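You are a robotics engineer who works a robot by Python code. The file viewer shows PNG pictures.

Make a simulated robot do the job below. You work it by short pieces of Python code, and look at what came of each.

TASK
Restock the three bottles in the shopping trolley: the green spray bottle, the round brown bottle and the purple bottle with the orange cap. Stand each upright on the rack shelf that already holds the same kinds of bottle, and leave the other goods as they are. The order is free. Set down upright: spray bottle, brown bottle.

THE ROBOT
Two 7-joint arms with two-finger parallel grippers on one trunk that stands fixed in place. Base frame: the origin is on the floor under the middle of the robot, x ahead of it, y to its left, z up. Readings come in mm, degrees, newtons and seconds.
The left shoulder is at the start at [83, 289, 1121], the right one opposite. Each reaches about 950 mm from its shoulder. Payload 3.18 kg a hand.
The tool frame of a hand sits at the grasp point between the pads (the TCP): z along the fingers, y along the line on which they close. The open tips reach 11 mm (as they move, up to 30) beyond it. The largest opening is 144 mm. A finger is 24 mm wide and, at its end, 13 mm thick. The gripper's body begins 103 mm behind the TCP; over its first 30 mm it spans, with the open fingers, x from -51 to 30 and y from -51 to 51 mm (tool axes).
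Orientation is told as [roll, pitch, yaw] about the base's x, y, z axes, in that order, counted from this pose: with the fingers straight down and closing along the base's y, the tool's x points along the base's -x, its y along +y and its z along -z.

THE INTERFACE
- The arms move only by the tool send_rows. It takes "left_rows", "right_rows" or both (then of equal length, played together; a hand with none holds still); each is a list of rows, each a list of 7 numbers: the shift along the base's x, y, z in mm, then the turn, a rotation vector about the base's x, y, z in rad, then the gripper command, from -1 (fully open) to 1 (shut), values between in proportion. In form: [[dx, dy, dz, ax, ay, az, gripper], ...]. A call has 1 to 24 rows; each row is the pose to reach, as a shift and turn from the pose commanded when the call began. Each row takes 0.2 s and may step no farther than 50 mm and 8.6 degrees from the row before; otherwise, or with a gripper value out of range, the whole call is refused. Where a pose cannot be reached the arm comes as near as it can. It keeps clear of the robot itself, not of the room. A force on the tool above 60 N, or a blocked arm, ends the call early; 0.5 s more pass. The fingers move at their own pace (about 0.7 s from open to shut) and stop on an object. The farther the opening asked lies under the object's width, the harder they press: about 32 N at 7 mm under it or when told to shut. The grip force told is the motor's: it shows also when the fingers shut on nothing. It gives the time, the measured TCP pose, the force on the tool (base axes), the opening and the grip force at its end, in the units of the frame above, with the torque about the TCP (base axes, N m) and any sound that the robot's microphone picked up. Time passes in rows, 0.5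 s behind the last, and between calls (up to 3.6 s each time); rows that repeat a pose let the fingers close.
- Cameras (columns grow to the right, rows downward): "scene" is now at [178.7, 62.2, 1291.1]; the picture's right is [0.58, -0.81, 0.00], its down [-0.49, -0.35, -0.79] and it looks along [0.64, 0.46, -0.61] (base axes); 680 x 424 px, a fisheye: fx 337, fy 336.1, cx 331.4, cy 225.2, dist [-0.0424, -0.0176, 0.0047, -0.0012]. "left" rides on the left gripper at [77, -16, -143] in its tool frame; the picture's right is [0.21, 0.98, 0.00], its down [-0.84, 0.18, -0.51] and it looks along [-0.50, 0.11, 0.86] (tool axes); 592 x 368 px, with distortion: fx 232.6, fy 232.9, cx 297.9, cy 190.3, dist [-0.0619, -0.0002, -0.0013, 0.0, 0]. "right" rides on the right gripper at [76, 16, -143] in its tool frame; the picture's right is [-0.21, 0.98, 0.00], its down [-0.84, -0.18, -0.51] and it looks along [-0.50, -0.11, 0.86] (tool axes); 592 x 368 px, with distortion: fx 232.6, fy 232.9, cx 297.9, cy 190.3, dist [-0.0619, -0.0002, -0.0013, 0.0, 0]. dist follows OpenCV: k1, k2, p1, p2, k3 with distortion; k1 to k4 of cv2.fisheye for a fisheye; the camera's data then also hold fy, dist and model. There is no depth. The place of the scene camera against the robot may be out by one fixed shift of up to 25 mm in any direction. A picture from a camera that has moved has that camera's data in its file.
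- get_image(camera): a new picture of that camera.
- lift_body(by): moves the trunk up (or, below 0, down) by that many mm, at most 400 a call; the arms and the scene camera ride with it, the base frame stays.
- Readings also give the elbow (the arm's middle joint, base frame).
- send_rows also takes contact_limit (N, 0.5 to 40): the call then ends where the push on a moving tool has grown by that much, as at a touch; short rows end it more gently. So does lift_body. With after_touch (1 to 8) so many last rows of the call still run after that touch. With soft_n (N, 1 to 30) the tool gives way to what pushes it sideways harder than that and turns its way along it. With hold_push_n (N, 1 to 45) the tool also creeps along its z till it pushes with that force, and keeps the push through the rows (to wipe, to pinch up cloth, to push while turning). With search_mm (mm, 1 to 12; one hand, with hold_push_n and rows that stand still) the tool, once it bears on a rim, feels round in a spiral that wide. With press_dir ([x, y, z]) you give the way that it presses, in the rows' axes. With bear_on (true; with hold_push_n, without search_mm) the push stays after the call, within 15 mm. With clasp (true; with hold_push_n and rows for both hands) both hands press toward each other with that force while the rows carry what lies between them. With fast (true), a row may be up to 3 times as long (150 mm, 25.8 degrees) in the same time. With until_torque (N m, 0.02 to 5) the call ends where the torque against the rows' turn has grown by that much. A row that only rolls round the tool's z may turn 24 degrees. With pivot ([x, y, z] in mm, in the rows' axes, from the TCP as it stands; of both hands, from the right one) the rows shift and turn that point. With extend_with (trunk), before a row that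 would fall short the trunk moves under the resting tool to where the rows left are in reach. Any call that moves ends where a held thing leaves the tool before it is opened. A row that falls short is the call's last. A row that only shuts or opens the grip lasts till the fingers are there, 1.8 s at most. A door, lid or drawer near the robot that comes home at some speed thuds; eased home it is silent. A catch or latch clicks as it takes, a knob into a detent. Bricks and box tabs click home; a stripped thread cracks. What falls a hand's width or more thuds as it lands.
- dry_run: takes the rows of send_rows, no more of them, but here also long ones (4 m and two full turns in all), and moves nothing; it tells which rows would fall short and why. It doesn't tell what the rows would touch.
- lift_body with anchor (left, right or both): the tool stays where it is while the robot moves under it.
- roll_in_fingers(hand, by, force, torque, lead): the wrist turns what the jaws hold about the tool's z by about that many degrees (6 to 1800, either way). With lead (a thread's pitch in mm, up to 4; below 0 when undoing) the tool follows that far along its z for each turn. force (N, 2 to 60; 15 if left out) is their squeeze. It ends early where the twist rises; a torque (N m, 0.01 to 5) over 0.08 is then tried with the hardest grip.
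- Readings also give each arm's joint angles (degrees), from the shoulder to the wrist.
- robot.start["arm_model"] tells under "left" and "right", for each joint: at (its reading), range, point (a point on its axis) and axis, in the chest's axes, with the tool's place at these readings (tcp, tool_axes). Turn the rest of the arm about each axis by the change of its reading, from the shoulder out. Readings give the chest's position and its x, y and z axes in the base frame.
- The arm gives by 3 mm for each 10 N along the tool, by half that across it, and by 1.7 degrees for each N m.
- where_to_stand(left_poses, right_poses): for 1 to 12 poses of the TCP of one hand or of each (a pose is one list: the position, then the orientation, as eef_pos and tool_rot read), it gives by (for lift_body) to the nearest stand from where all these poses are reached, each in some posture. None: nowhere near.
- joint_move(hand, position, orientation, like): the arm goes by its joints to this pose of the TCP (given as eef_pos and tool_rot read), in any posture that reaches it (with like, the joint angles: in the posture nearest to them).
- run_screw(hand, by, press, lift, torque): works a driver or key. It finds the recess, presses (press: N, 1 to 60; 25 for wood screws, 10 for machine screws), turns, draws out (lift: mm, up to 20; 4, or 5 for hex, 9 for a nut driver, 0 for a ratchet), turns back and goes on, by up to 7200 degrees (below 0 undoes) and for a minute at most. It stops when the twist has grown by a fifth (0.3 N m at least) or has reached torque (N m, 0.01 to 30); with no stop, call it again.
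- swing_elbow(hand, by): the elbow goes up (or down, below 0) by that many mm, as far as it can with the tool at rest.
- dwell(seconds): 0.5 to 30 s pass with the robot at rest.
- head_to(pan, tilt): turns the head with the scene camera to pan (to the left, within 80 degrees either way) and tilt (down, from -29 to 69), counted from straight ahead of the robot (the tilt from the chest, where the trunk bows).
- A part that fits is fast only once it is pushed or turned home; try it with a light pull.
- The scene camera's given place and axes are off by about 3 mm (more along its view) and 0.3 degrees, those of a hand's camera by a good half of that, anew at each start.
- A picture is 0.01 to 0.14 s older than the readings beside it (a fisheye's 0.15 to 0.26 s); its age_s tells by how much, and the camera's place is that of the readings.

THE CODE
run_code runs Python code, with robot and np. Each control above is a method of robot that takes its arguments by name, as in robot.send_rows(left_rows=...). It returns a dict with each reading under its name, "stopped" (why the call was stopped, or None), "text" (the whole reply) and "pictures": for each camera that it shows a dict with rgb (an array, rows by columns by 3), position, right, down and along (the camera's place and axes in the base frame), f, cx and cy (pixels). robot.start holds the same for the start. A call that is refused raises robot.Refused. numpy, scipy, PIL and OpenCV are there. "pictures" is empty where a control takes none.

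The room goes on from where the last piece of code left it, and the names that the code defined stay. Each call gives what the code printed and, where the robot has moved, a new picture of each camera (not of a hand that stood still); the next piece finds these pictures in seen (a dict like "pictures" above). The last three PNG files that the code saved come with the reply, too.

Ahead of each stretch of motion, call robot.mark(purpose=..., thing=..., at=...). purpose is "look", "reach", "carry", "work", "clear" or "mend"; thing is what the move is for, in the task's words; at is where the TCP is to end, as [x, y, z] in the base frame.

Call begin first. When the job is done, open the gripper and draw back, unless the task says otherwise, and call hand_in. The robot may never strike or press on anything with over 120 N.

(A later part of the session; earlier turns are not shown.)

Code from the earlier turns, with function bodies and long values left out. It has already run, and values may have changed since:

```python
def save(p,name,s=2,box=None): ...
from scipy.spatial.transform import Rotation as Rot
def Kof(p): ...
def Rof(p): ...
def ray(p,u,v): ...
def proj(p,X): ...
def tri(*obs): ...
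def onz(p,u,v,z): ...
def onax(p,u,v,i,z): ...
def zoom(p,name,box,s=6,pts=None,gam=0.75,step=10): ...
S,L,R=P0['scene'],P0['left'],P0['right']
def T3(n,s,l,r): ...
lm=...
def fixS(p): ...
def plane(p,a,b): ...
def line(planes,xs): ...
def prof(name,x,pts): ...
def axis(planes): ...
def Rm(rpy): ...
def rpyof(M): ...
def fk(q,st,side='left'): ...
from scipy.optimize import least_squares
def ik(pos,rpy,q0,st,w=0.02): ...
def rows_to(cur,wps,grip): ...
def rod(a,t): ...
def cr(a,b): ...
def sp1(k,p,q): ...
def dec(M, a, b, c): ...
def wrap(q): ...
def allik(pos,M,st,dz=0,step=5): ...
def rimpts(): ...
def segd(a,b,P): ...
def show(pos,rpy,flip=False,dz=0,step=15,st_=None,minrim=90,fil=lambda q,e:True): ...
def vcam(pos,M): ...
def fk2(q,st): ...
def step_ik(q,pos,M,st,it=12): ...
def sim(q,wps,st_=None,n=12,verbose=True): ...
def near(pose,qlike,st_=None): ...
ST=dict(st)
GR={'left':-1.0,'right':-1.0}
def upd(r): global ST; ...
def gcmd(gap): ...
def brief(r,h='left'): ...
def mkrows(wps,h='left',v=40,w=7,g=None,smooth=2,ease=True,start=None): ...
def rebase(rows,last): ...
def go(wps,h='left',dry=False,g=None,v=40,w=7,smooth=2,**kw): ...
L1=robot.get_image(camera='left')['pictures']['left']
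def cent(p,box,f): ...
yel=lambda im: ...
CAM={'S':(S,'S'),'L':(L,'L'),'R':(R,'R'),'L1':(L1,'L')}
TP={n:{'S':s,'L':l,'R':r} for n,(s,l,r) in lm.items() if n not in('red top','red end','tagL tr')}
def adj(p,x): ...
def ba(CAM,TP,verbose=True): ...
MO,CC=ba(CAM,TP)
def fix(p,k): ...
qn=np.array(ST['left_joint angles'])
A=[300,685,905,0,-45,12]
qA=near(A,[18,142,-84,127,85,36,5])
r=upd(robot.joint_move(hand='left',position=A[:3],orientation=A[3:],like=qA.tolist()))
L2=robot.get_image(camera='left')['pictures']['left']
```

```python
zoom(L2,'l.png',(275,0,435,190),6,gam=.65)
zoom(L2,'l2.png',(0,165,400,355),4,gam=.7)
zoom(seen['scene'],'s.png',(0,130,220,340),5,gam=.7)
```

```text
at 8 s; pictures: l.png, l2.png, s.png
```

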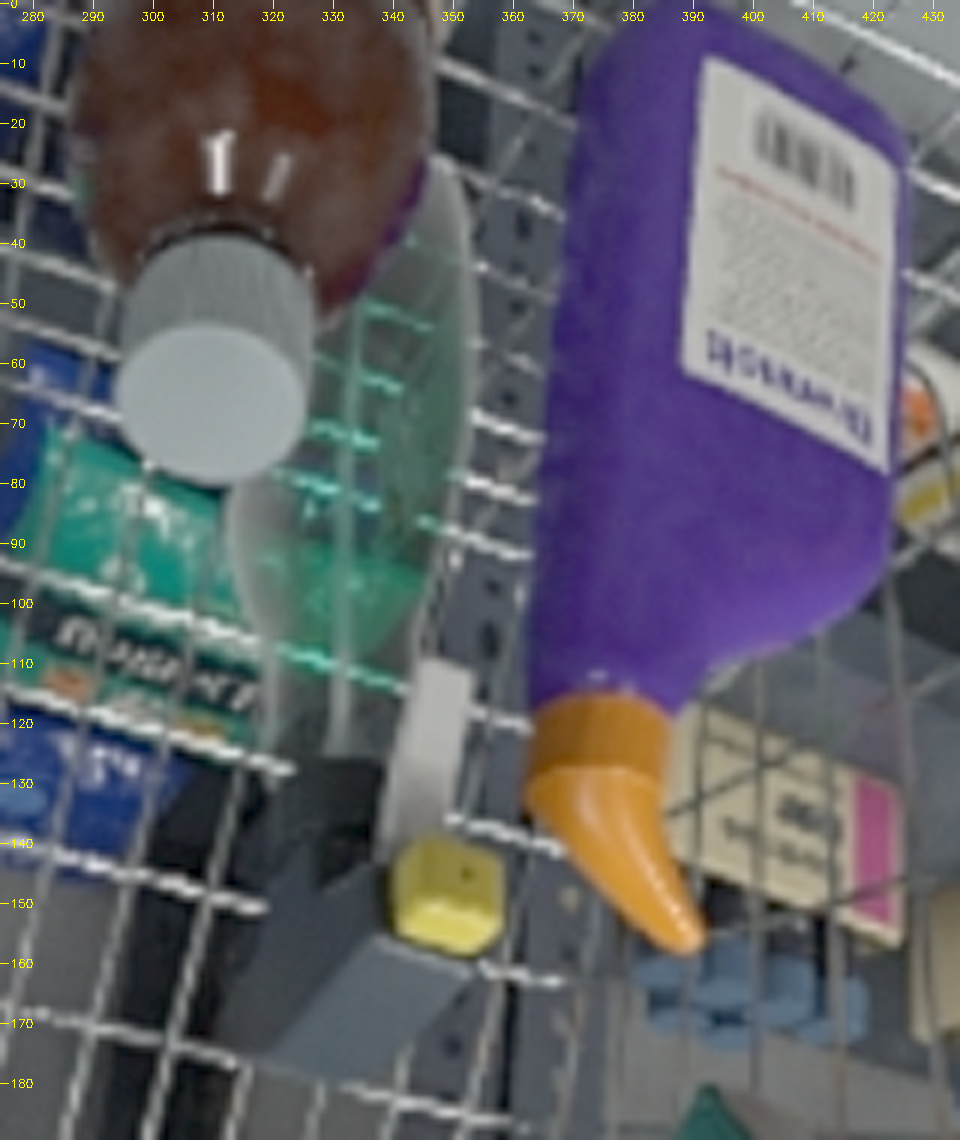

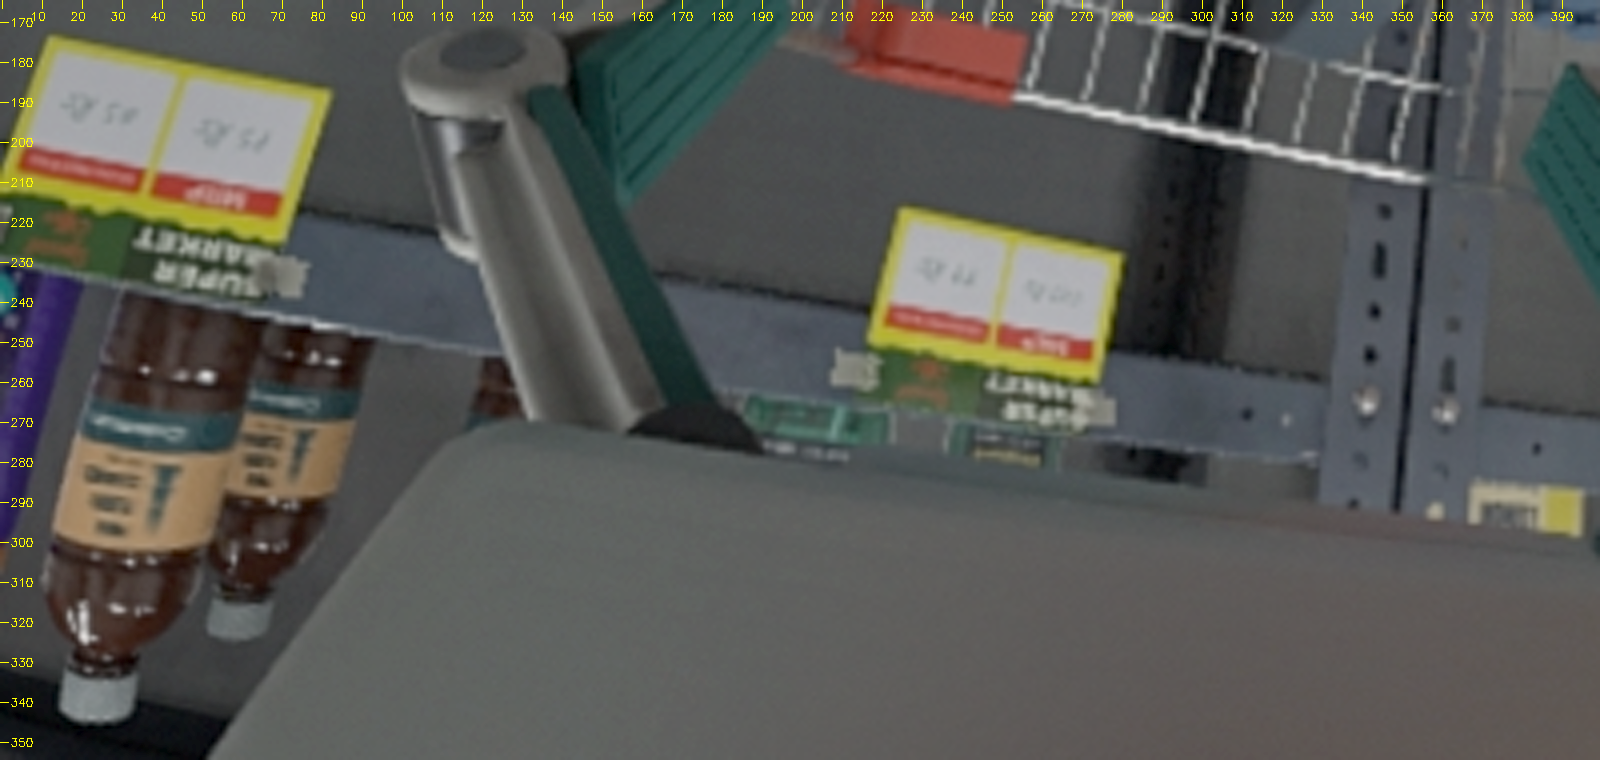

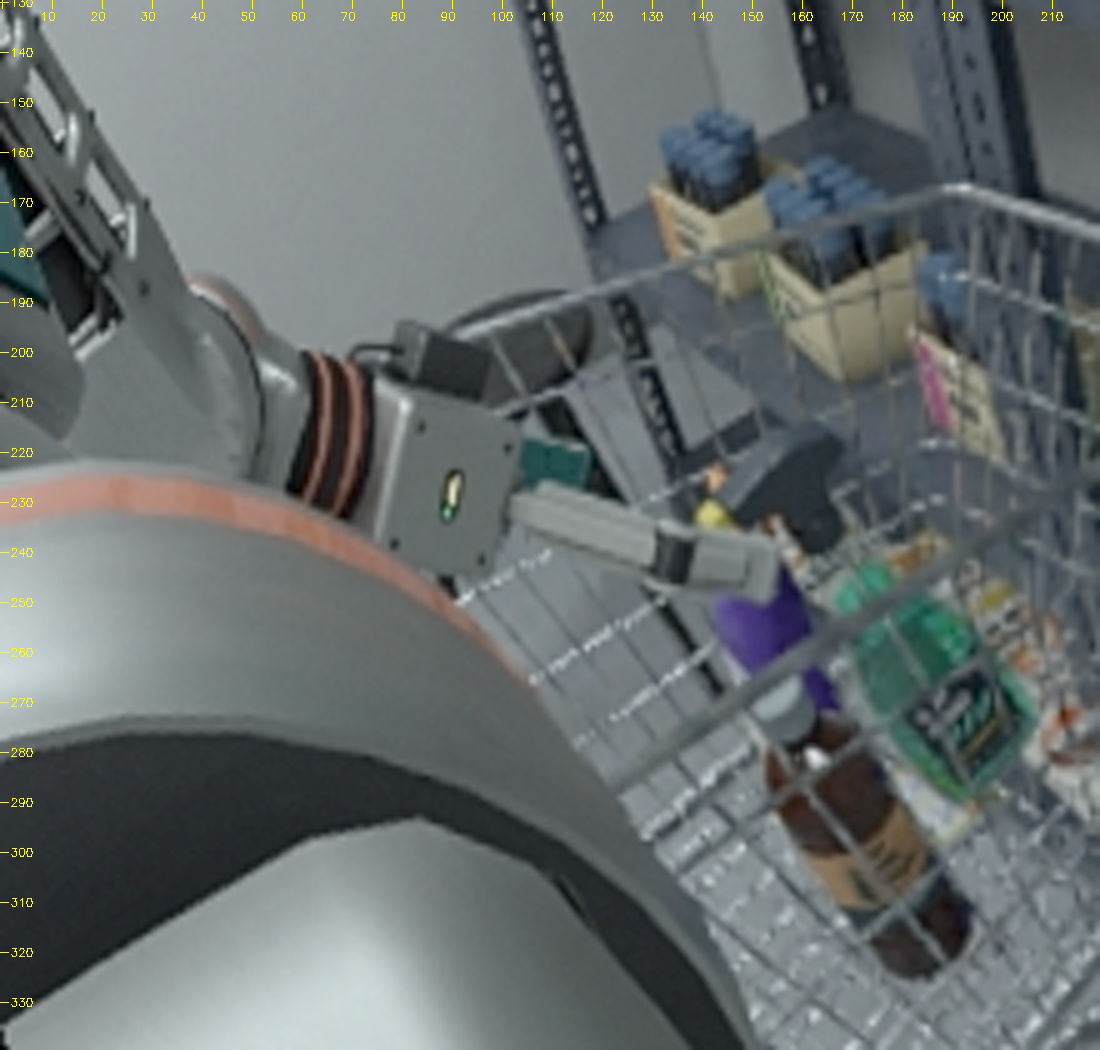

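```python
CAM['L2']=(L2,'L')
TP['cap']['L2']=(309.8,66.7);TP['noz']['L2']=(348.5,151);TP['tip']['L2']=(389.5,157)
TP['tagM br']['L2']=(11.7,173);TP['tagL br']['L2']=(224.3,216)
TP['bolt3']['L2']=(341,264.7);TP['bolt2']['L2']=(360.7,266.7);TP['hole']['L2']=(383.7,276.5);TP['box1']['L2']=(425,157)
TP['tagL bl']={'S':(225,155),'R':(558,159),'L2':(280.3,227.8)}
TP['tagM bl']={'L':(250,191),'L2':(82.3,187),'S':(342,199.5)}
TP['bcapF']={'S':(393,50.5),'L2':(23.5,344)};TP['bcapR']={'S':(419,46.5),'L2':(58.5,323.5)}
TP['plab bl']={'L1':(379.3,163.5),'L2':(392.5,9)};TP['plab br']={'L1':(400,157),'L2':(424,26)};TP['plab tl']={'L1':(386,176.5),'L2':(388.3,61)};TP['plab tr']={'L1':(409.7,169),'L2':(422.5,78.5)}
TP['trig']={'L2':(349,109.5),'L':(408.5,96.5),'R':(538.5,48.5),'S':(153,249),'L1':(375.5,199)}
MO,CC=ba(CAM,TP)
S1=CC['S'];Lc=CC['L'];Rc_=CC['R'];L1c=CC['L1'];L2c=CC['L2']
print('brown');axis([plane(S1,(155,269.5),(184,317)),plane(Lc,(391.2,76),(368,76)),plane(Rc_,(521.2,37.5),(474,44.5)),plane(L1c,(342.3,194.3),(343.8,172)),plane(L2c,(309.8,66.7),(316.5,12))])
print('spray');axis([plane(S1,(162,234),(198,280)),plane(Lc,(405,113),(376,114)),plane(Rc_,(541,65),(491,75)),plane(L2c,(329.5,130),(334,55))])
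print('edge');line([(n[[1,0,2]],c) for n,c in [plane(S1,(270,133.5),(420,180)),plane(Lc,(175,204.5),(330,231)),plane(Rc_,(258,234.3),(510,189.5)),plane(L2c,(75,245),(328,279))]],[0,300,600])
```

```text
S {'box1': [-1.1, 0.2], 'box2': [0.9, -1.2]}
L {'box2': [-0.1, -1.2], 'trig': [1.0, 0.3]}
R {'trig': [1.3, -0.3]}
L1 {}
L2 {}
[[-10.67, 9.69, -10.25, -0.05, 0.17, 0.15], [1.11, 0.44, -4.48, -0.13, 0.12, 0.17], [-0.7, 0.31, -0.01, -0.03, 0.02, -0.1]]
tagR br [655.9 -41.3 907.6]
tagR tr [660.5 -43.3 973.6]
tagM br [660.3 264.2 907. ]
tagL br [658.8 655.6 904.3]
icon [ 703.6  -18.1 1055.2]
bolt [ 653.  -159.8  969.7]
cap [322.4 689.1 780.1]
noz [344.6 753.7 843.1]
tip [377.3 835.6 813.9]
bolt2 [ 659.1 1006.2  967.3]
bolt3 [657.3 947.6 968.1]
hole [ 663.3 1083.1  984.2]
box1 [ 735.5 1304.1  549.5]
box2 [ 826.9 1425.   559. ]
box3 [ 712.2 1444.5  444. ]
tagF1 [ 568.3 1428.7  -41.8]
tagF2 [ 575.7 1292.6  -21.8]
rimc [634.5 957.2 833.4]
tagL bl [659.5 781.1 906.2]
tagM bl [658.1 389.1 903.1]
bcapF [ 725.9  330.2 1216.7]
bcapR [ 859.1  330.8 1216.5]
plab bl [337.6 800.4 607.9]
plab br [339.1 861.8 601.2]
plab tl [345.1 800.9 697.1]
plab tr [344.7 861.2 697.1]
trig [358.6 756.4 781. ]
brown
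dir [-82.1  -7.7 996.6] lean x -4.7 y -0.4 [1.8 1.4 0. ]
   590 [338.  690.1]
   690 [329.8 689.3]
   790 [321.6 688.5]
spray
dir [-234.2  -50.2  970.9] lean x -13.6 y -3.0 [1.8 0.9 0. ]
   590 [450.3 764.9]
   690 [426.2 759.8]
   790 [402.1 754.6]
edge
   0 [ 658.9 1008.1]
   300 [ 660.1 1007.4]
   600 [ 661.4 1006.6]
at 8 s; pictures: none, as the robot has not moved
```

```python
gB=[329.5,689.3,697,0,-45,18]
w=[[303,683,790,0,-45,18],gB+[25]]
go(w,dry=True,g=gcmd(100))
robot.mark(purpose='reach',thing='round brown bottle',at=gB[:3])
r=go(w,g=gcmd(100),v=35)
L3=robot.get_image(camera='left')['pictures']['left']
zoom(fix(L3,'L'),'l.png',(100,0,500,368),3,pts=[[338-0.082*h,690-0.007*h,590+h] for h in range(-20,200,10)],gam=.7,step=20)
```

```text
8 rows: every row is in reach
t 10.1 stop None pos [328.7, 689.1, 698.7] rot [0.5, -44.6, 17.3] F [0.1, 0.4, -0.9] M [0.01, -0.06, 0.01] gap 100.0 gf 0.1 q [11.0, 108.0, -78.2, 114.5, 115.4, 41.8, -29.1] el [86.2, 642.2, 1203.7] chest [63.6, 0.0, 1125.3]
  > left joints allow a turn about the tool's z of: [150.0, -260.0]
at 10 s; pictures: scene, left, l.png
```

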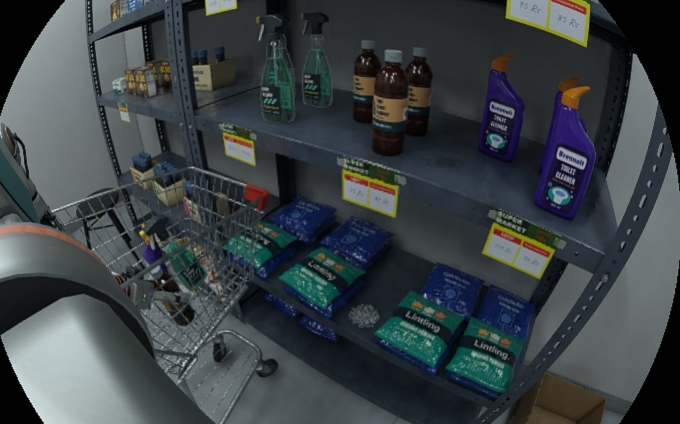

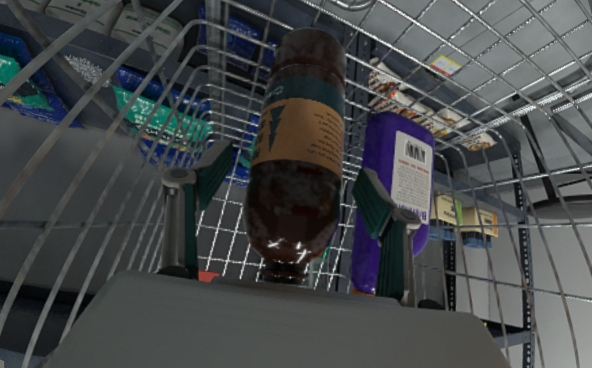

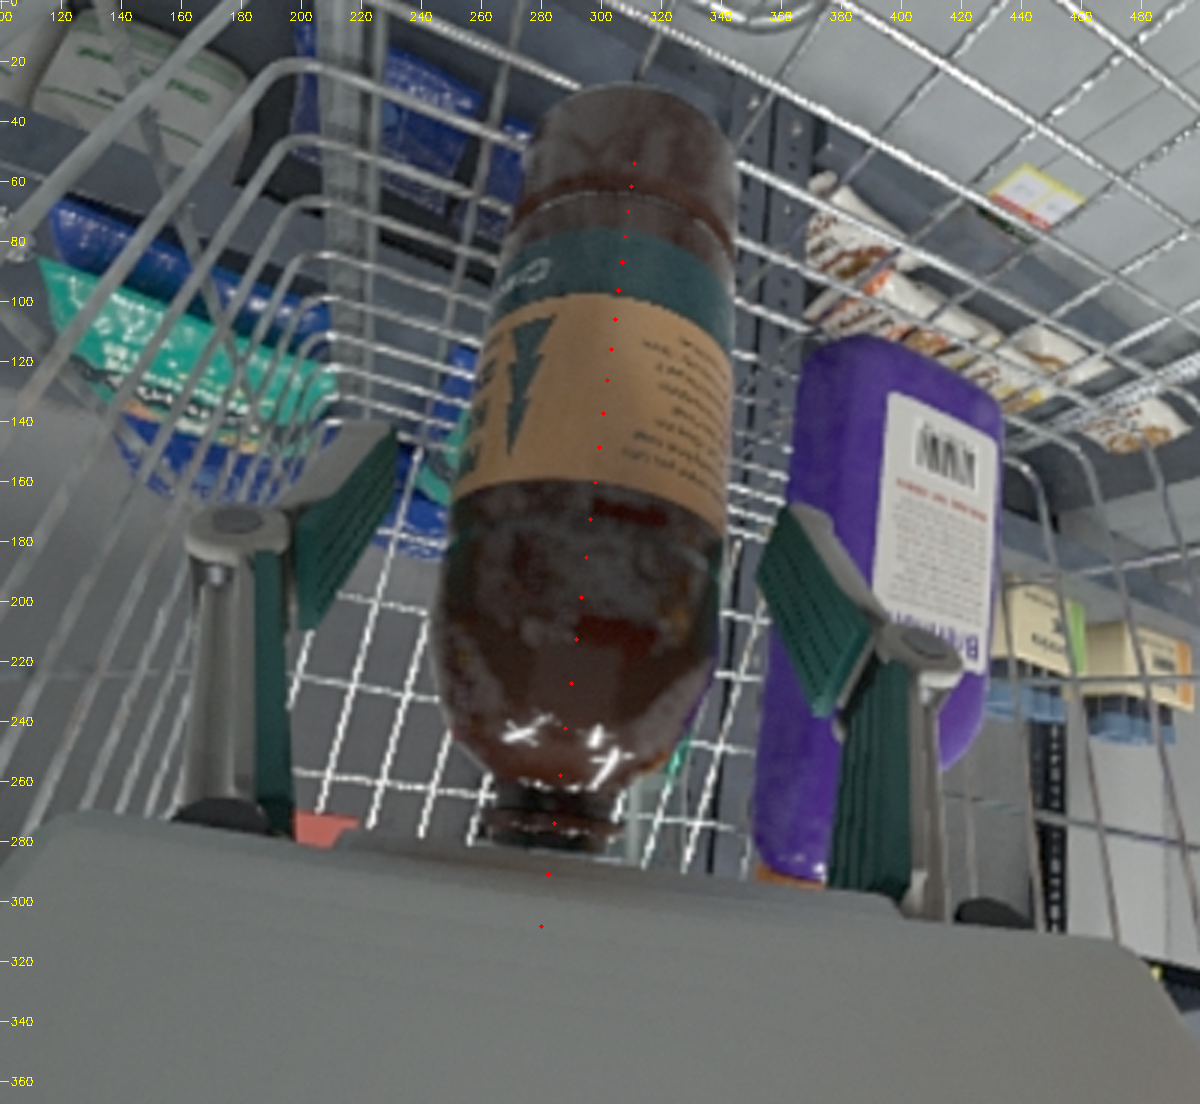

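```python
def grip(g,h='left'):
    r=upd(robot.send_rows(**{h+'_rows':[[0,0,0,0,0,0,float(g)]]}));GR[h]=float(g);brief(r,h);return r
def snap(): return fix(robot.get_image(camera='left')['pictures']['left'],'L')
def snapS(): return fix(robot.get_image(camera='scene')['pictures']['scene'],'S')
grip(1)
L4=snap()
assert 55<ST['left_finger_gap']<72
robot.mark(purpose='carry',thing='round brown bottle',at=[730,455,1135])
r=go([[322,686,725,0,-45,18,20],[305,675,800,0,-45,19],[308,672,880,0,-45,20]],v=35)
L5=snap()
zoom(L5,'l.png',(100,0,500,368),3,gam=.7,step=20)
```

```text
t 11.5 stop None pos [329.4, 689.0, 698.1] rot [-0.4, -44.6, 18.0] F [-1.3, -0.8, 0.3] M [-0.26, 0.02, 0.02] gap 62.3 gf 31.6 q [11.1, 108.1, -78.5, 114.4, 114.4, 41.6, -27.8] el [85.5, 641.0, 1203.0] chest [63.6, 0.0, 1125.2]
  > left joints allow a turn about the tool's z of: [150.0, -260.0]
t 13.5 stop None pos [307.1, 670.9, 880.8] rot [0.6, -44.9, 19.7] F [-0.4, 0.1, -4.6] M [0.03, 0.01, -0.01] gap 62.3 gf 31.3 q [16.9, 139.7, -80.3, 134.0, 109.1, 33.8, -9.8] el [52.5, 546.7, 1375.1] chest [63.2, 0.2, 1125.9]
  > left joints allow a turn about the tool's z of: [170.0, -230.0]
at 13 s; pictures: scene, left, l.png
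```

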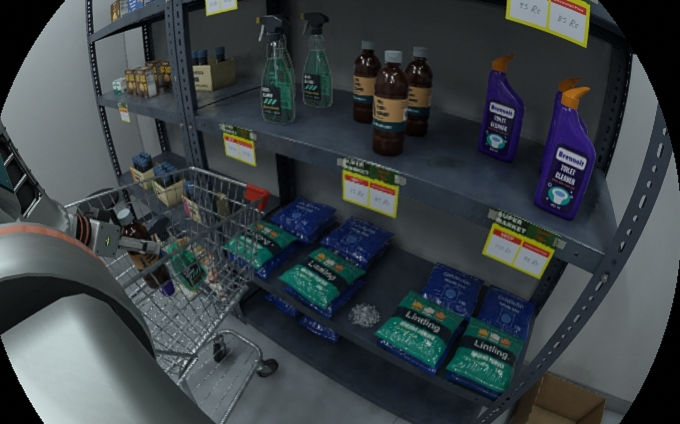

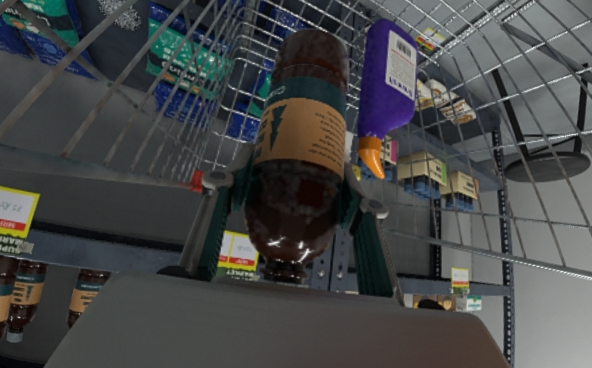

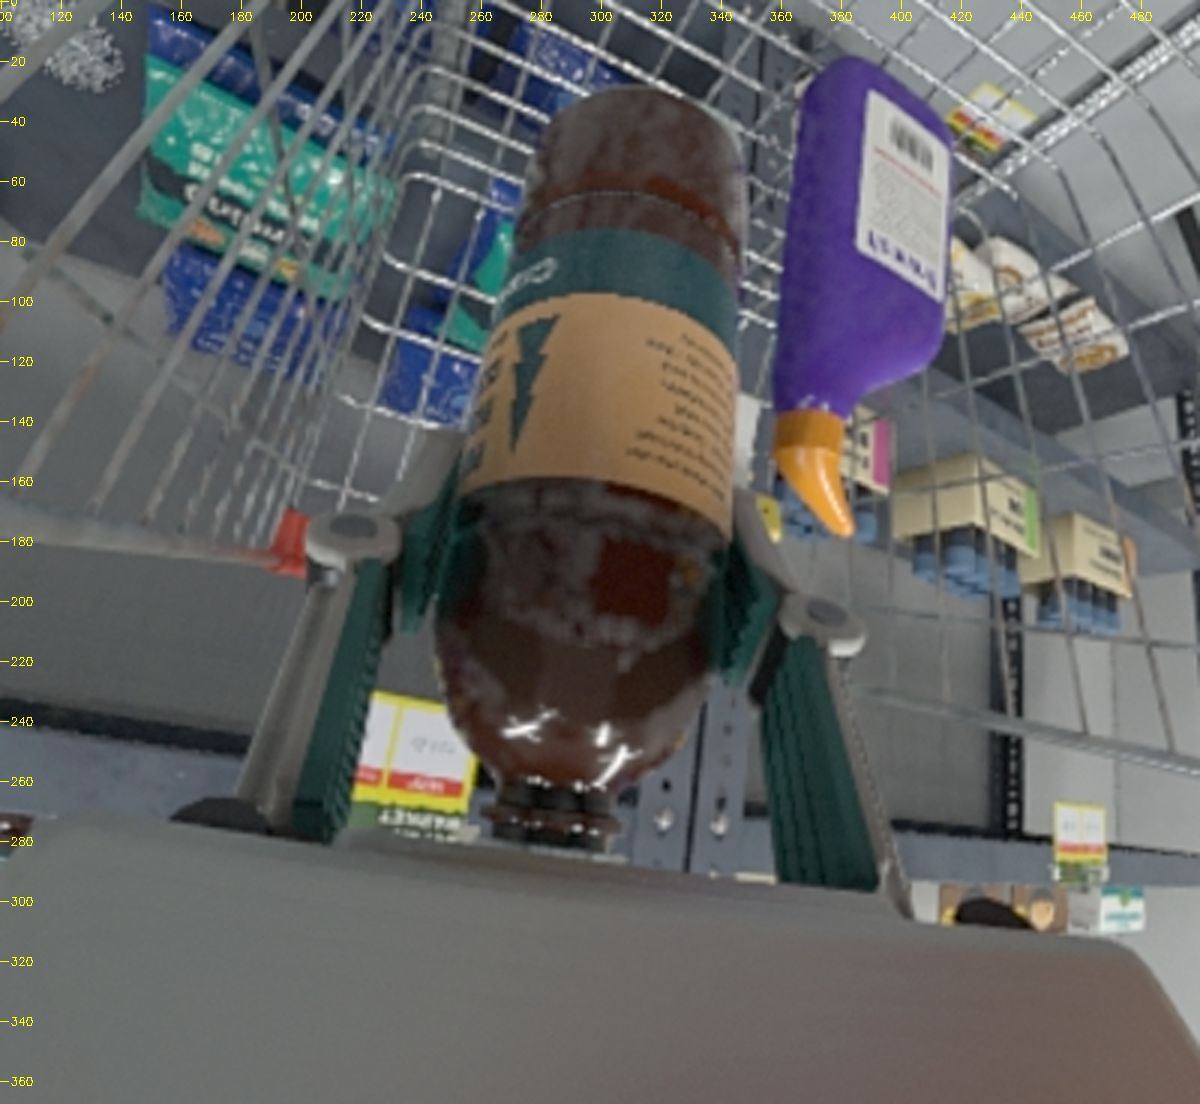

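```python
Mg=Rm([-0.4,-44.6,18.0]);aB=Mg.T@np.array([-.0821,-.0077,.9966])
def upright(a_t,yaw):
    f=lambda x:(Rm([x[0],x[1],yaw])@a_t)[:2]
    x=least_squares(f,[0,-45]).x;return [float(x[0]),float(x[1]),float(yaw)]
print(aB*100,upright(aB,0),upright(aB,10))
qn=np.array(ST['left_joint angles'])
u0=upright(aB,0)
def jl(qa,qb,a_t,hb,n=10):
    for t in np.linspace(0,1,n+1)[1:]:
        P,M,_=fk2(qa+(qb-qa)*t,ST);a=M@a_t;print('   %.2f'%t,P[-1].round(),'tilt %.0f'%np.degrees(np.arccos(a[2])),'bottom',(P[-1]-hb*a).round(),'el',P[3].round(),'wr',P[5].round())
for like in ([110,55,-70,110,98,-100,65],[5,140,0,110,140,-50,30]):
    qb=near([590,470,1165]+u0,like,ST);print(qb);jl(qn,qb,aB,126)
for mid in ([[330,690,950,0,-45,25],[420,700,1060,0,-43,28]],[[330,680,960,0,-47,25],[410,660,1060,0,-47,25]],[[330,700,960,0,-45,22],[400,740,1060,0,-43,22]]):
    print();Q=sim(qn,mid+[[500,600,1150,0,-41,15],[590,480,1165]+u0,[730,455,1145]+u0],ST,n=8)
```

```text
[-64.2   1.3 -76.6] [0.9494755972373594, -39.97637330473022, 0.0] [0.9494755973361235, -39.976373304768835, 10.0]
[ 117.4   74.3  -71.4  109.9  118.5 -109.9   70.1]
   0.10 [335. 639. 854.] tilt 10 bottom [345. 620. 730.] el [  19.  575. 1340.] wr [ 168.  612. 1040.]
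   0.20 [368. 603. 839.] tilt 17 bottom [375. 567. 718.] el [  -2.  599. 1295.] wr [ 203.  612. 1028.]
   0.30 [404. 568. 836.] tilt 23 bottom [406. 519. 720.] el [  -8.  619. 1249.] wr [ 245.  607. 1026.]
   0.40 [441. 536. 847.] tilt 27 bottom [436. 479. 734.] el [   0.  635. 1206.] wr [ 290.  599. 1037.]
   0.50 [476. 508. 869.] tilt 28 bottom [464. 450. 758.] el [  21.  646. 1170.] wr [ 335.  586. 1061.]
   0.60 [509. 487. 903.] tilt 27 bottom [492. 433. 791.] el [  52.  652. 1143.] wr [ 376.  570. 1099.]
   0.70 [539. 474. 949.] tilt 23 bottom [520. 429. 833.] el [  90.  654. 1130.] wr [ 410.  549. 1151.]
   0.80 [ 564.  468. 1008.] tilt 17 bottom [547. 435. 887.] el [ 130.  651. 1130.] wr [ 432.  525. 1213.]
   0.90 [ 582.  467. 1079.] tilt 9 bottom [571. 450. 955.] el [ 168.  643. 1144.] wr [ 439.  497. 1283.]
   1.00 [ 590.  470. 1165.] tilt 1 bottom [ 590.  470. 1039.] el [ 200.  631. 1172.] wr [ 429.  466. 1357.]
[ 12.1 141.1  -0.3 109.9 137.7 -45.6  32.5]
   0.10 [349. 667. 893.] tilt 4 bottom [357. 668. 768.] el [  59.  546. 1381.] wr [ 182.  615. 1074.]
   0.20 [389. 659. 910.] tilt 3 bottom [396. 659. 784.] el [  65.  545. 1383.] wr [ 222.  617. 1093.]
   0.30 [427. 648. 931.] tilt 3 bottom [433. 647. 805.] el [  71.  542. 1385.] wr [ 262.  613. 1116.]
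   0.40 [463. 632. 956.] tilt 2 bottom [468. 631. 830.] el [  76.  540. 1388.] wr [ 299.  604. 1143.]
   0.50 [497. 613. 984.] tilt 2 bottom [499. 612. 858.] el [  81.  537. 1391.] wr [ 333.  590. 1173.]
   0.60 [ 526.  590. 1016.] tilt 1 bottom [528. 589. 890.] el [  86.  533. 1394.] wr [ 363.  572. 1206.]
   0.70 [ 550.  564. 1050.] tilt 1 bottom [551. 563. 924.] el [  90.  530. 1397.] wr [ 388.  550. 1241.]
   0.80 [ 570.  535. 1087.] tilt 1 bottom [570. 534. 961.] el [  93.  526. 1400.] wr [ 408.  524. 1279.]
   0.90 [ 583.  503. 1125.] tilt 1 bottom [583. 503. 999.] el [  96.  522. 1404.] wr [ 422.  496. 1318.]
   1.00 [ 590.  470. 1165.] tilt 1 bottom [ 590.  470. 1039.] el [  99.  518. 1407.] wr [ 429.  466. 1357.]

330 690 950 0 -45 25 | q 34 146 -74 133 148 9 -30 | err 0 mg 1 rim 163 dq 47 el -28 519 1384 wr 169 615 1128
420 700 1060 0 -43 28 | q 34 145 -49 121 111 -24 40 | err 18 mg 1 rim 224 dq 112 el -19 518 1388 wr 269 620 1244
500 600 1150 0 -41 15 | q 30 141 -24 115 133 -45 33 | err 0 mg 3 rim 337 dq 25 el 9 527 1390 wr 341 557 1339
590 480 1165 0.9494755972373594 -39.97637330473022 0.0 | q 12 141 -1 109 138 -46 31 | err 0 mg 6 rim 405 dq 23 el 98 521 1404 wr 429 476 1357
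730 455 1145 0.9494755972373594 -39.97637330473022 0.0 | q -16 145 15 86 141 -45 29 | err 0 mg 2 rim 434 dq 28 el 237 490 1386 wr 569 451 1337

330 680 960 0 -47 25 | q 37 146 -75 135 150 12 -35 | err 6 mg 1 rim 162 dq 47 el -42 518 1378 wr 164 606 1126
410 660 1060 0 -47 25 | q 41 146 -51 130 93 -23 54 | err 35 mg 1 rim 213 dq 102 el -53 513 1377 wr 244 582 1231
500 600 1150 0 -41 15 | q 31 139 -23 115 131 -47 35 | err 0 mg 1 rim 315 dq 39 el 7 535 1382 wr 341 557 1339
590 480 1165 0.9494755972373594 -39.97637330473022 0.0 | q 12 139 0 109 137 -47 33 | err 0 mg 8 rim 399 dq 23 el 98 528 1398 wr 429 476 1357
730 455 1145 0.9494755972373594 -39.97637330473022 0.0 | q -16 145 15 86 141 -45 29 | err 0 mg 2 rim 429 dq 28 el 237 491 1385 wr 569 451 1337

330 700 960 0 -45 22 | q 36 146 -75 130 111 4 7 | err 0 mg 1 rim 166 dq 35 el -40 518 1379 wr 166 634 1138
400 740 1060 0 -43 22 | q 44 140 -55 114 129 -30 12 | err 0 mg 2 rim 246 dq 34 el -51 543 1348 wr 241 676 1244
500 600 1150 0 -41 15 | q 28 146 -26 115 139 -39 27 | err 0 mg 1 rim 353 dq 30 el 15 506 1409 wr 341 557 1339
590 480 1165 0.9494755972373594 -39.97637330473022 0.0 | q 12 145 -4 109 144 -42 25 | err 0 mg 2 rim 420 dq 22 el 98 502 1419 wr 429 476 1357
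730 455 1145 0.9494755972373594 -39.97637330473022 0.0 | q -15 146 14 86 143 -44 28 | err 0 mg 1 rim 441 dq 28 el 237 486 1388 wr 569 451 1337
at 13 s; pictures: none, as the robot has not moved
```

```python
for mid in ([[322,695,950,0,-45,21],[350,715,1020,0,-44,22],[420,700,1090,0,-42,20]],[[320,690,950,0,-45,20],[345,710,1020,0,-44,20],[420,690,1090,0,-42,20]]):
    w=mid+[[510,590,1150,0,-41,12],[590,480,1165]+u0]
    print();Q=sim(qn,w+[[730,455,1145]+u0],ST,n=8)
    go(w+[[730,455,1145]+u0],dry=True)
```

```text
322 695 950 0 -45 21 | q 36 146 -77 131 103 7 11 | err 0 mg 1 rim 165 dq 32 el -38 519 1379 wr 156 631 1128
350 715 1020 0 -44 22 | q 51 144 -66 124 117 -23 15 | err 0 mg 1 rim 231 dq 30 el -94 525 1338 wr 188 650 1201
420 700 1090 0 -42 20 | q 43 141 -48 116 129 -36 19 | err 0 mg 3 rim 302 dq 19 el -47 536 1358 wr 262 643 1277
510 590 1150 0 -41 12 | q 28 142 -23 114 137 -42 27 | err 0 mg 5 rim 370 dq 24 el 18 521 1397 wr 349 556 1339
590 480 1165 0.9494755972373594 -39.97637330473022 0.0 | q 12 143 -3 109 142 -43 27 | err 0 mg 4 rim 413 dq 20 el 98 507 1415 wr 429 476 1357
730 455 1145 0.9494755972373594 -39.97637330473022 0.0 | q -15 146 14 86 143 -44 28 | err 0 mg 1 rim 441 dq 28 el 237 486 1388 wr 569 451 1337
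19 rows: every row is in reach

320 690 950 0 -45 20 | q 39 146 -78 131 104 4 10 | err 0 mg 1 rim 165 dq 35 el -53 520 1371 wr 153 629 1128
345 710 1020 0 -44 20 | q 54 144 -68 124 120 -25 11 | err 0 mg 2 rim 229 dq 29 el -106 526 1326 wr 181 650 1201
420 690 1090 0 -42 20 | q 42 142 -47 117 129 -35 20 | err 0 mg 3 rim 301 dq 20 el -47 529 1365 wr 262 633 1277
510 590 1150 0 -41 12 | q 28 143 -24 114 138 -41 26 | err 0 mg 4 rim 367 dq 24 el 19 519 1399 wr 349 556 1339
590 480 1165 0.9494755972373594 -39.97637330473022 0.0 | q 12 144 -4 109 143 -43 26 | err 0 mg 3 rim 414 dq 20 el 98 506 1416 wr 429 476 1357
730 455 1145 0.9494755972373594 -39.97637330473022 0.0 | q -15 146 14 86 142 -45 28 | err 0 mg 1 rim 440 dq 28 el 237 487 1388 wr 569 451 1337
19 rows: every row is in reach
at 13 s; pictures: scene
```

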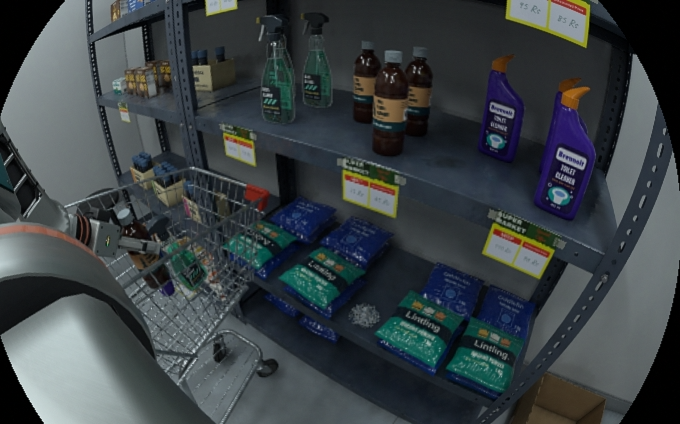

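```python
robot.mark(purpose='carry',thing='round brown bottle',at=[728,452,1134])
r=go([[320,692,950,0,-45,21],[350,715,1020,0,-44,22],[420,700,1090,0,-42,20],[510,590,1150,0,-41,12],[595,465,1160]+u0],v=40)
L6=snap();S6=snapS()
def bottle_pts(a_t,hb,H,r=32.5):
    M=Rm(ST['left_tool_rot']);a=M@a_t;p=np.array(ST['left_eef_pos']);e1=np.cross(a,[0,1,0]);e1/=np.linalg.norm(e1);e2=np.cross(a,e1)
    return [p+a*h for h in np.linspace(-hb,H-hb,15)]+[p-a*hb+r*(np.cos(t)*e1+np.sin(t)*e2) for t in np.linspace(0,6.28,24)]
zoom(S6,'s.png',(200,0,440,200),5,pts=bottle_pts(aB,126,209),gam=.7)
zoom(L6,'l.png',(0,0,592,368),2.5,gam=.7,step=20)
```

```text
t 17.4 stop None pos [596.8, 466.6, 1158.0] rot [0.9, -40.2, 0.2] F [0.6, -0.8, -5.1] M [0.03, -0.01, 0.0] gap 62.3 gf 31.2 q [10.1, 132.9, 7.3, 109.9, 128.3, -53.3, 42.7] el [108.1, 551.1, 1373.9] chest [64.9, 0.2, 1123.7]
  > left joints allow a turn about the tool's z of: [230.0, -140.0]
at 17 s; pictures: scene, left, s.png, l.png
```

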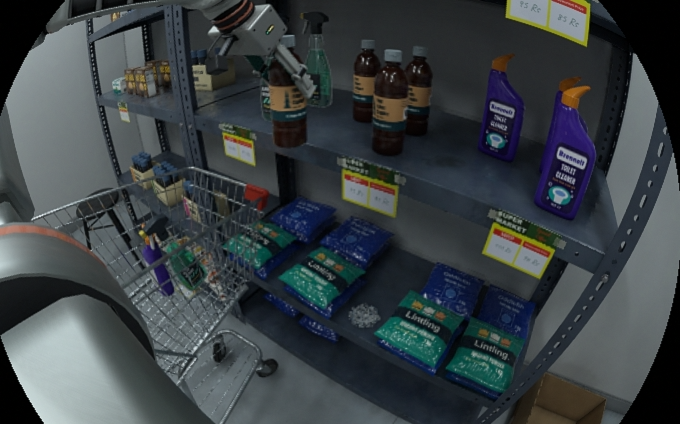

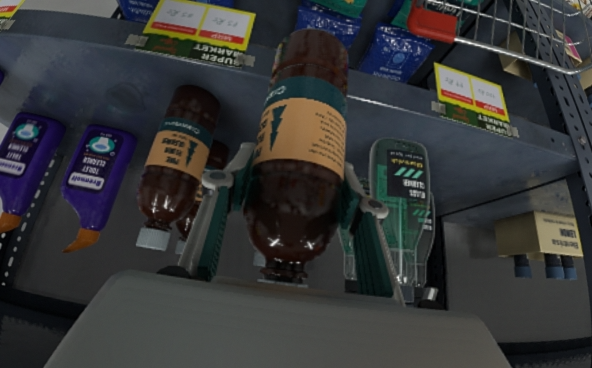

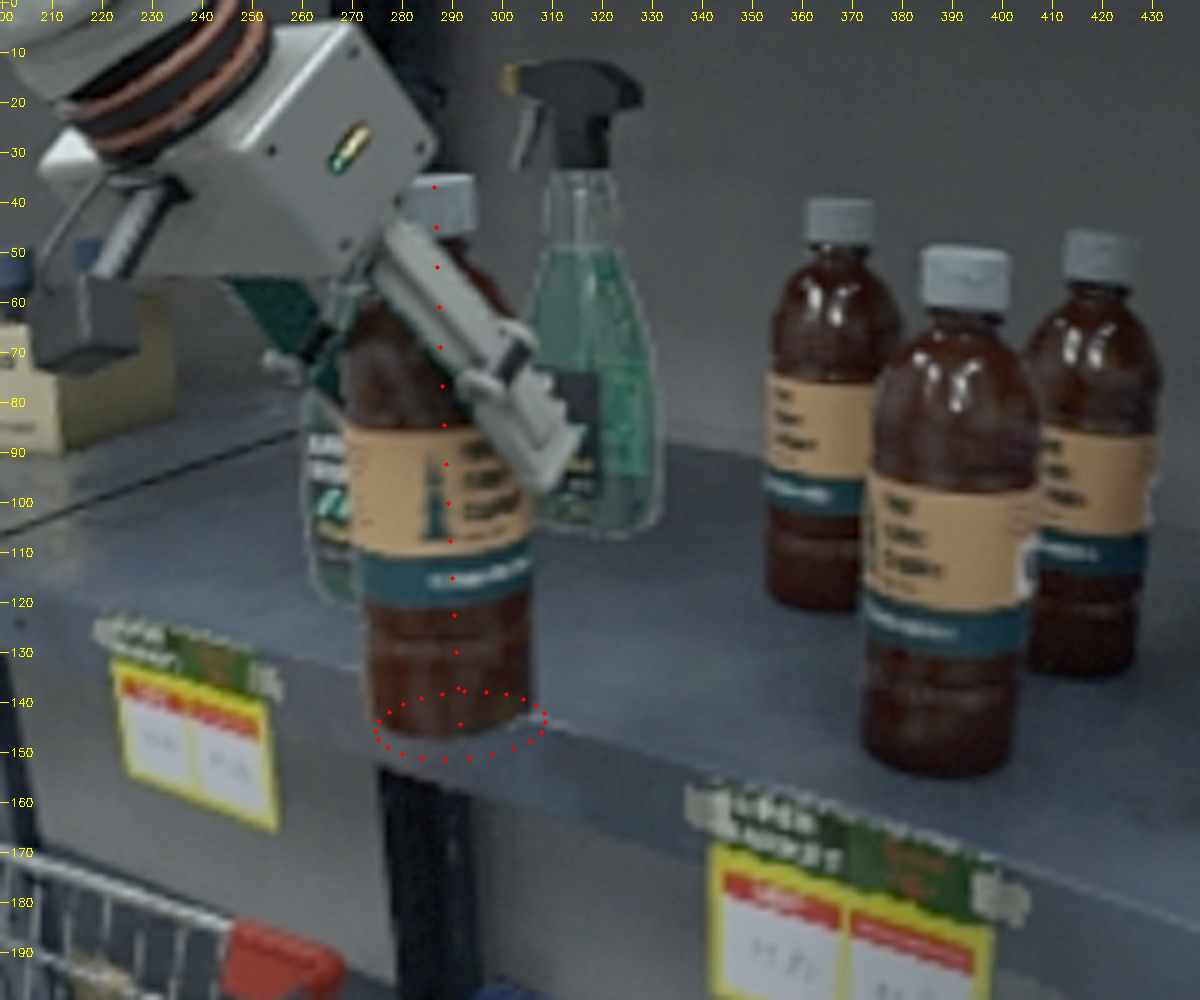

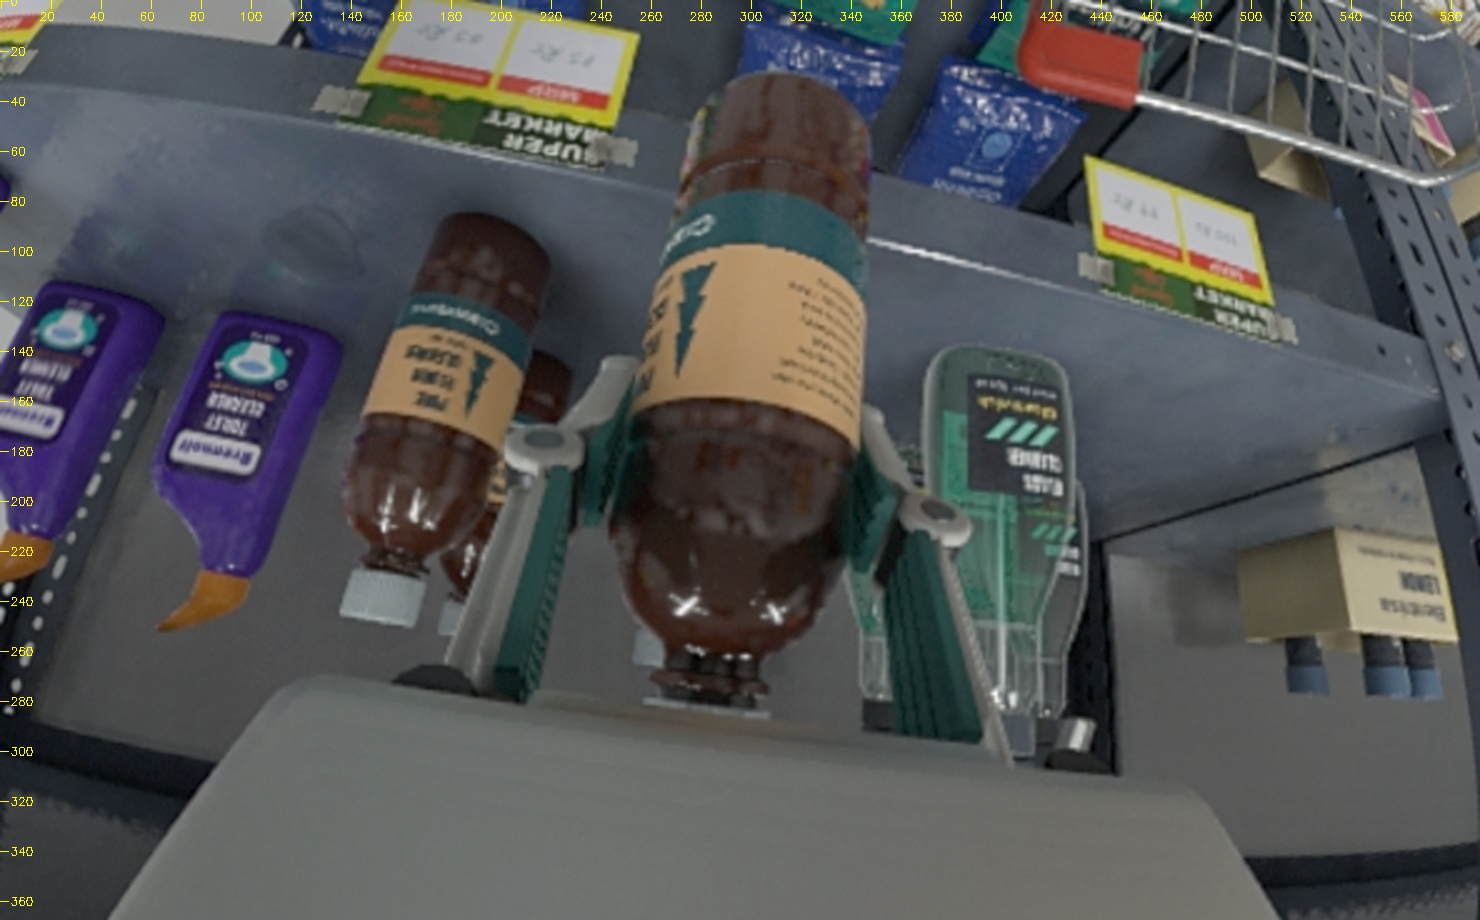

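```python
for n,uv in {'spray fr':(378,139),'spray fl':(422,144),'brown front':(196,85),'purple back r':(88,125),'purple back l':(136,134),'edge':(370,100),'edge2':(60,40),'edge3':(570,157)}.items():print(n,onz(L6,*uv,1007.5))
print(tri((L6,152,247),(S6,393,50),(L2c,23.5,344)))
print(tri((L6,63,251.5),(S6,514,54)), tri((L6,433.5,61.5),(S6,255,166),(L2c,224.3,216)))
uB=[u0[0],u0[1],0]
r=go([[670,456,1152]+uB,[728,452,1146]+uB],v=30)
def lower(d,lim=3,h='left',step=4):
    n=int(np.ceil(d/step));rows=[[0,0,-d*(i+1)/n,0,0,0,GR[h]] for i in range(n)]
    r=upd(robot.send_rows(**{h+'_rows':rows},contact_limit=lim));brief(r,h);return r
r=lower(28,3.5)
L7=snap();S7=snapS()
zoom(S7,'s.png',(240,0,440,180),6,pts=bottle_pts(aB,121,209),gam=.7)
```

```text
spray fr [ 735.3  603.7 1007.5]
spray fl [ 722.7  673.1 1007.5]
brown front [ 700.2  331.1 1007.5]
purple back r [ 872.7   77.  1007.5]
purple back l [ 875.2  172.3 1007.5]
edge [ 659.6  553.3 1007.5]
edge2 [ 662.   174.4 1007.5]
edge3 [ 661.4  907.8 1007.5]
(array([ 725.5,  330.4, 1216.2]), array([1.4, 1.2, 2.2]))
(array([ 874.9,  126. , 1244.7]), array([0.7, 0.7])) (array([658.9, 655.6, 904.2]), array([0.3, 0.5, 0.7]))
t 19.2 stop None pos [725.8, 452.1, 1148.0] rot [0.9, -40.2, 0.1] F [0.7, -0.4, -4.2] M [0.03, 0.0, 0.03] gap 62.3 gf 31.2 q [-19.2, 136.0, 29.2, 86.9, 127.6, -55.9, 40.6] el [236.6, 531.7, 1343.7] chest [63.4, -0.1, 1125.3]
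  > left joints allow a turn about the tool's z of: [220.0, -140.0]
t 21.1 stop stopped in row 7 (left hand): the force on the tool changed by as much as was asked; the commanded pose now lies on the row's line, as far along as the tool got pos [728.1, 452.0, 1128.2] rot [0.8, -40.2, 0.2] F [0.7, 0.0, -2.0] M [-0.04, 0.0, 0.0] gap 62.3 gf 31.3 q [-20.1, 135.6, 28.3, 88.3, 125.3, -53.3, 41.4] el [240.9, 533.9, 1343.3] chest [63.4, -0.2, 1125.2]
  > left joints allow a turn about the tool's z of: [220.0, -140.0]
  > stopped in row 7 (left hand): the force on the tool changed by as much as was asked; the commanded pose now lies on the row's line, as far along as the tool got
at 21 s; pictures: scene, left, s.png
```

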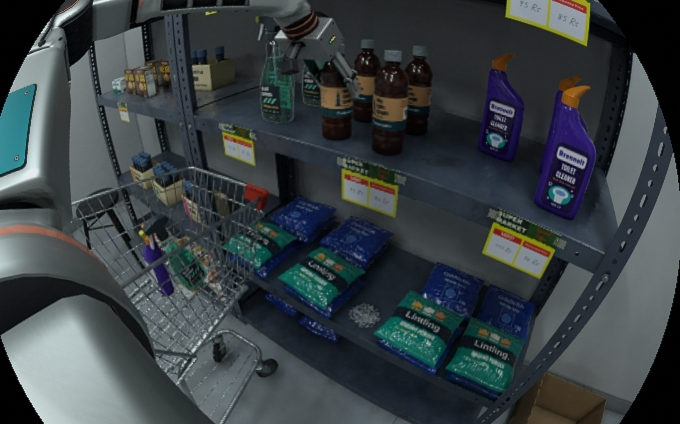

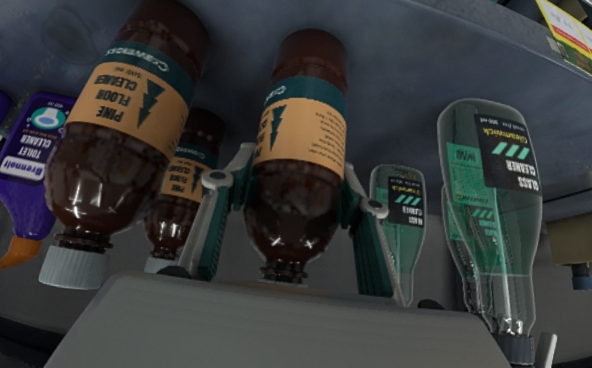

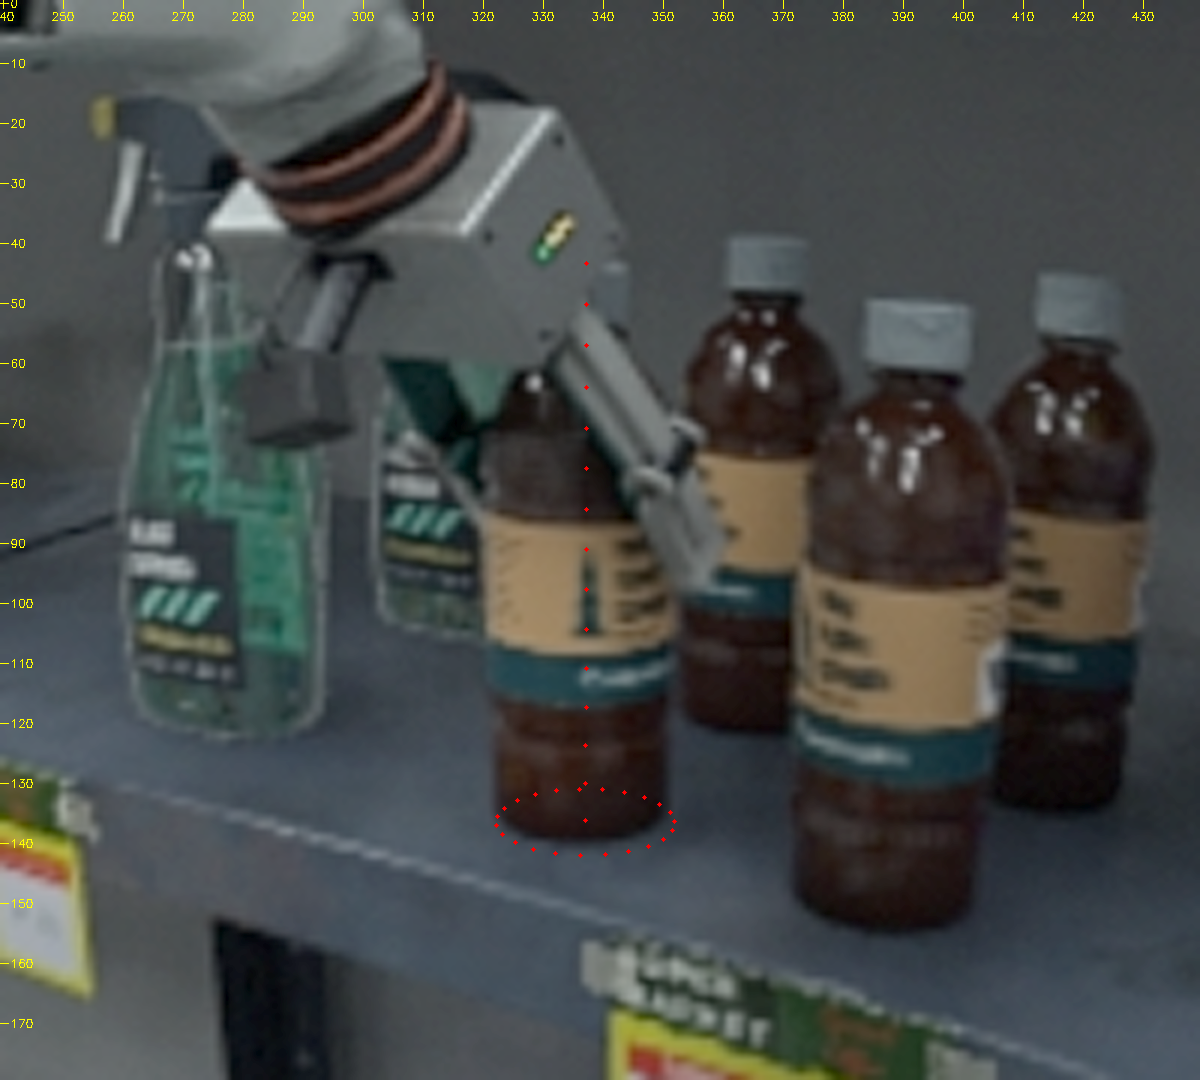

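```python
robot.mark(purpose='clear',thing='round brown bottle',at=[590,480,1185])
grip(gcmd(88))
r=go([[670,453,1152]+uB+[25],[590,480,1185,0,-41,3]],v=40)
L8=snap();S8=snapS()
zoom(L8,'l.png',(0,0,592,368),2.5,gam=.7,step=20)
zoom(S8,'s.png',(120,200,230,320),9,gam=.6)
```

```text
t 21.7 stop None pos [728.4, 452.0, 1127.8] rot [0.8, -40.2, 0.2] F [-0.3, -0.4, -0.9] M [0.0, 0.01, 0.03] gap 88.2 gf 0.0 q [-20.1, 135.6, 28.3, 88.3, 125.3, -53.3, 41.4] el [240.9, 533.9, 1343.3] chest [63.6, -0.2, 1125.2]
  > left joints allow a turn about the tool's z of: [220.0, -140.0]
t 23.4 stop None pos [590.6, 479.5, 1187.0] rot [0.0, -40.8, 2.6] F [-0.6, 0.0, -0.9] M [0.02, -0.05, 0.04] gap 88.2 gf 0.0 q [10.0, 125.0, 16.3, 107.4, 126.7, -67.2, 49.8] el [111.5, 580.5, 1336.5] chest [63.4, -0.2, 1125.2]
  > left joints allow a turn about the tool's z of: [230.0, -140.0]
at 23 s; pictures: scene, left, l.png, s.png
```

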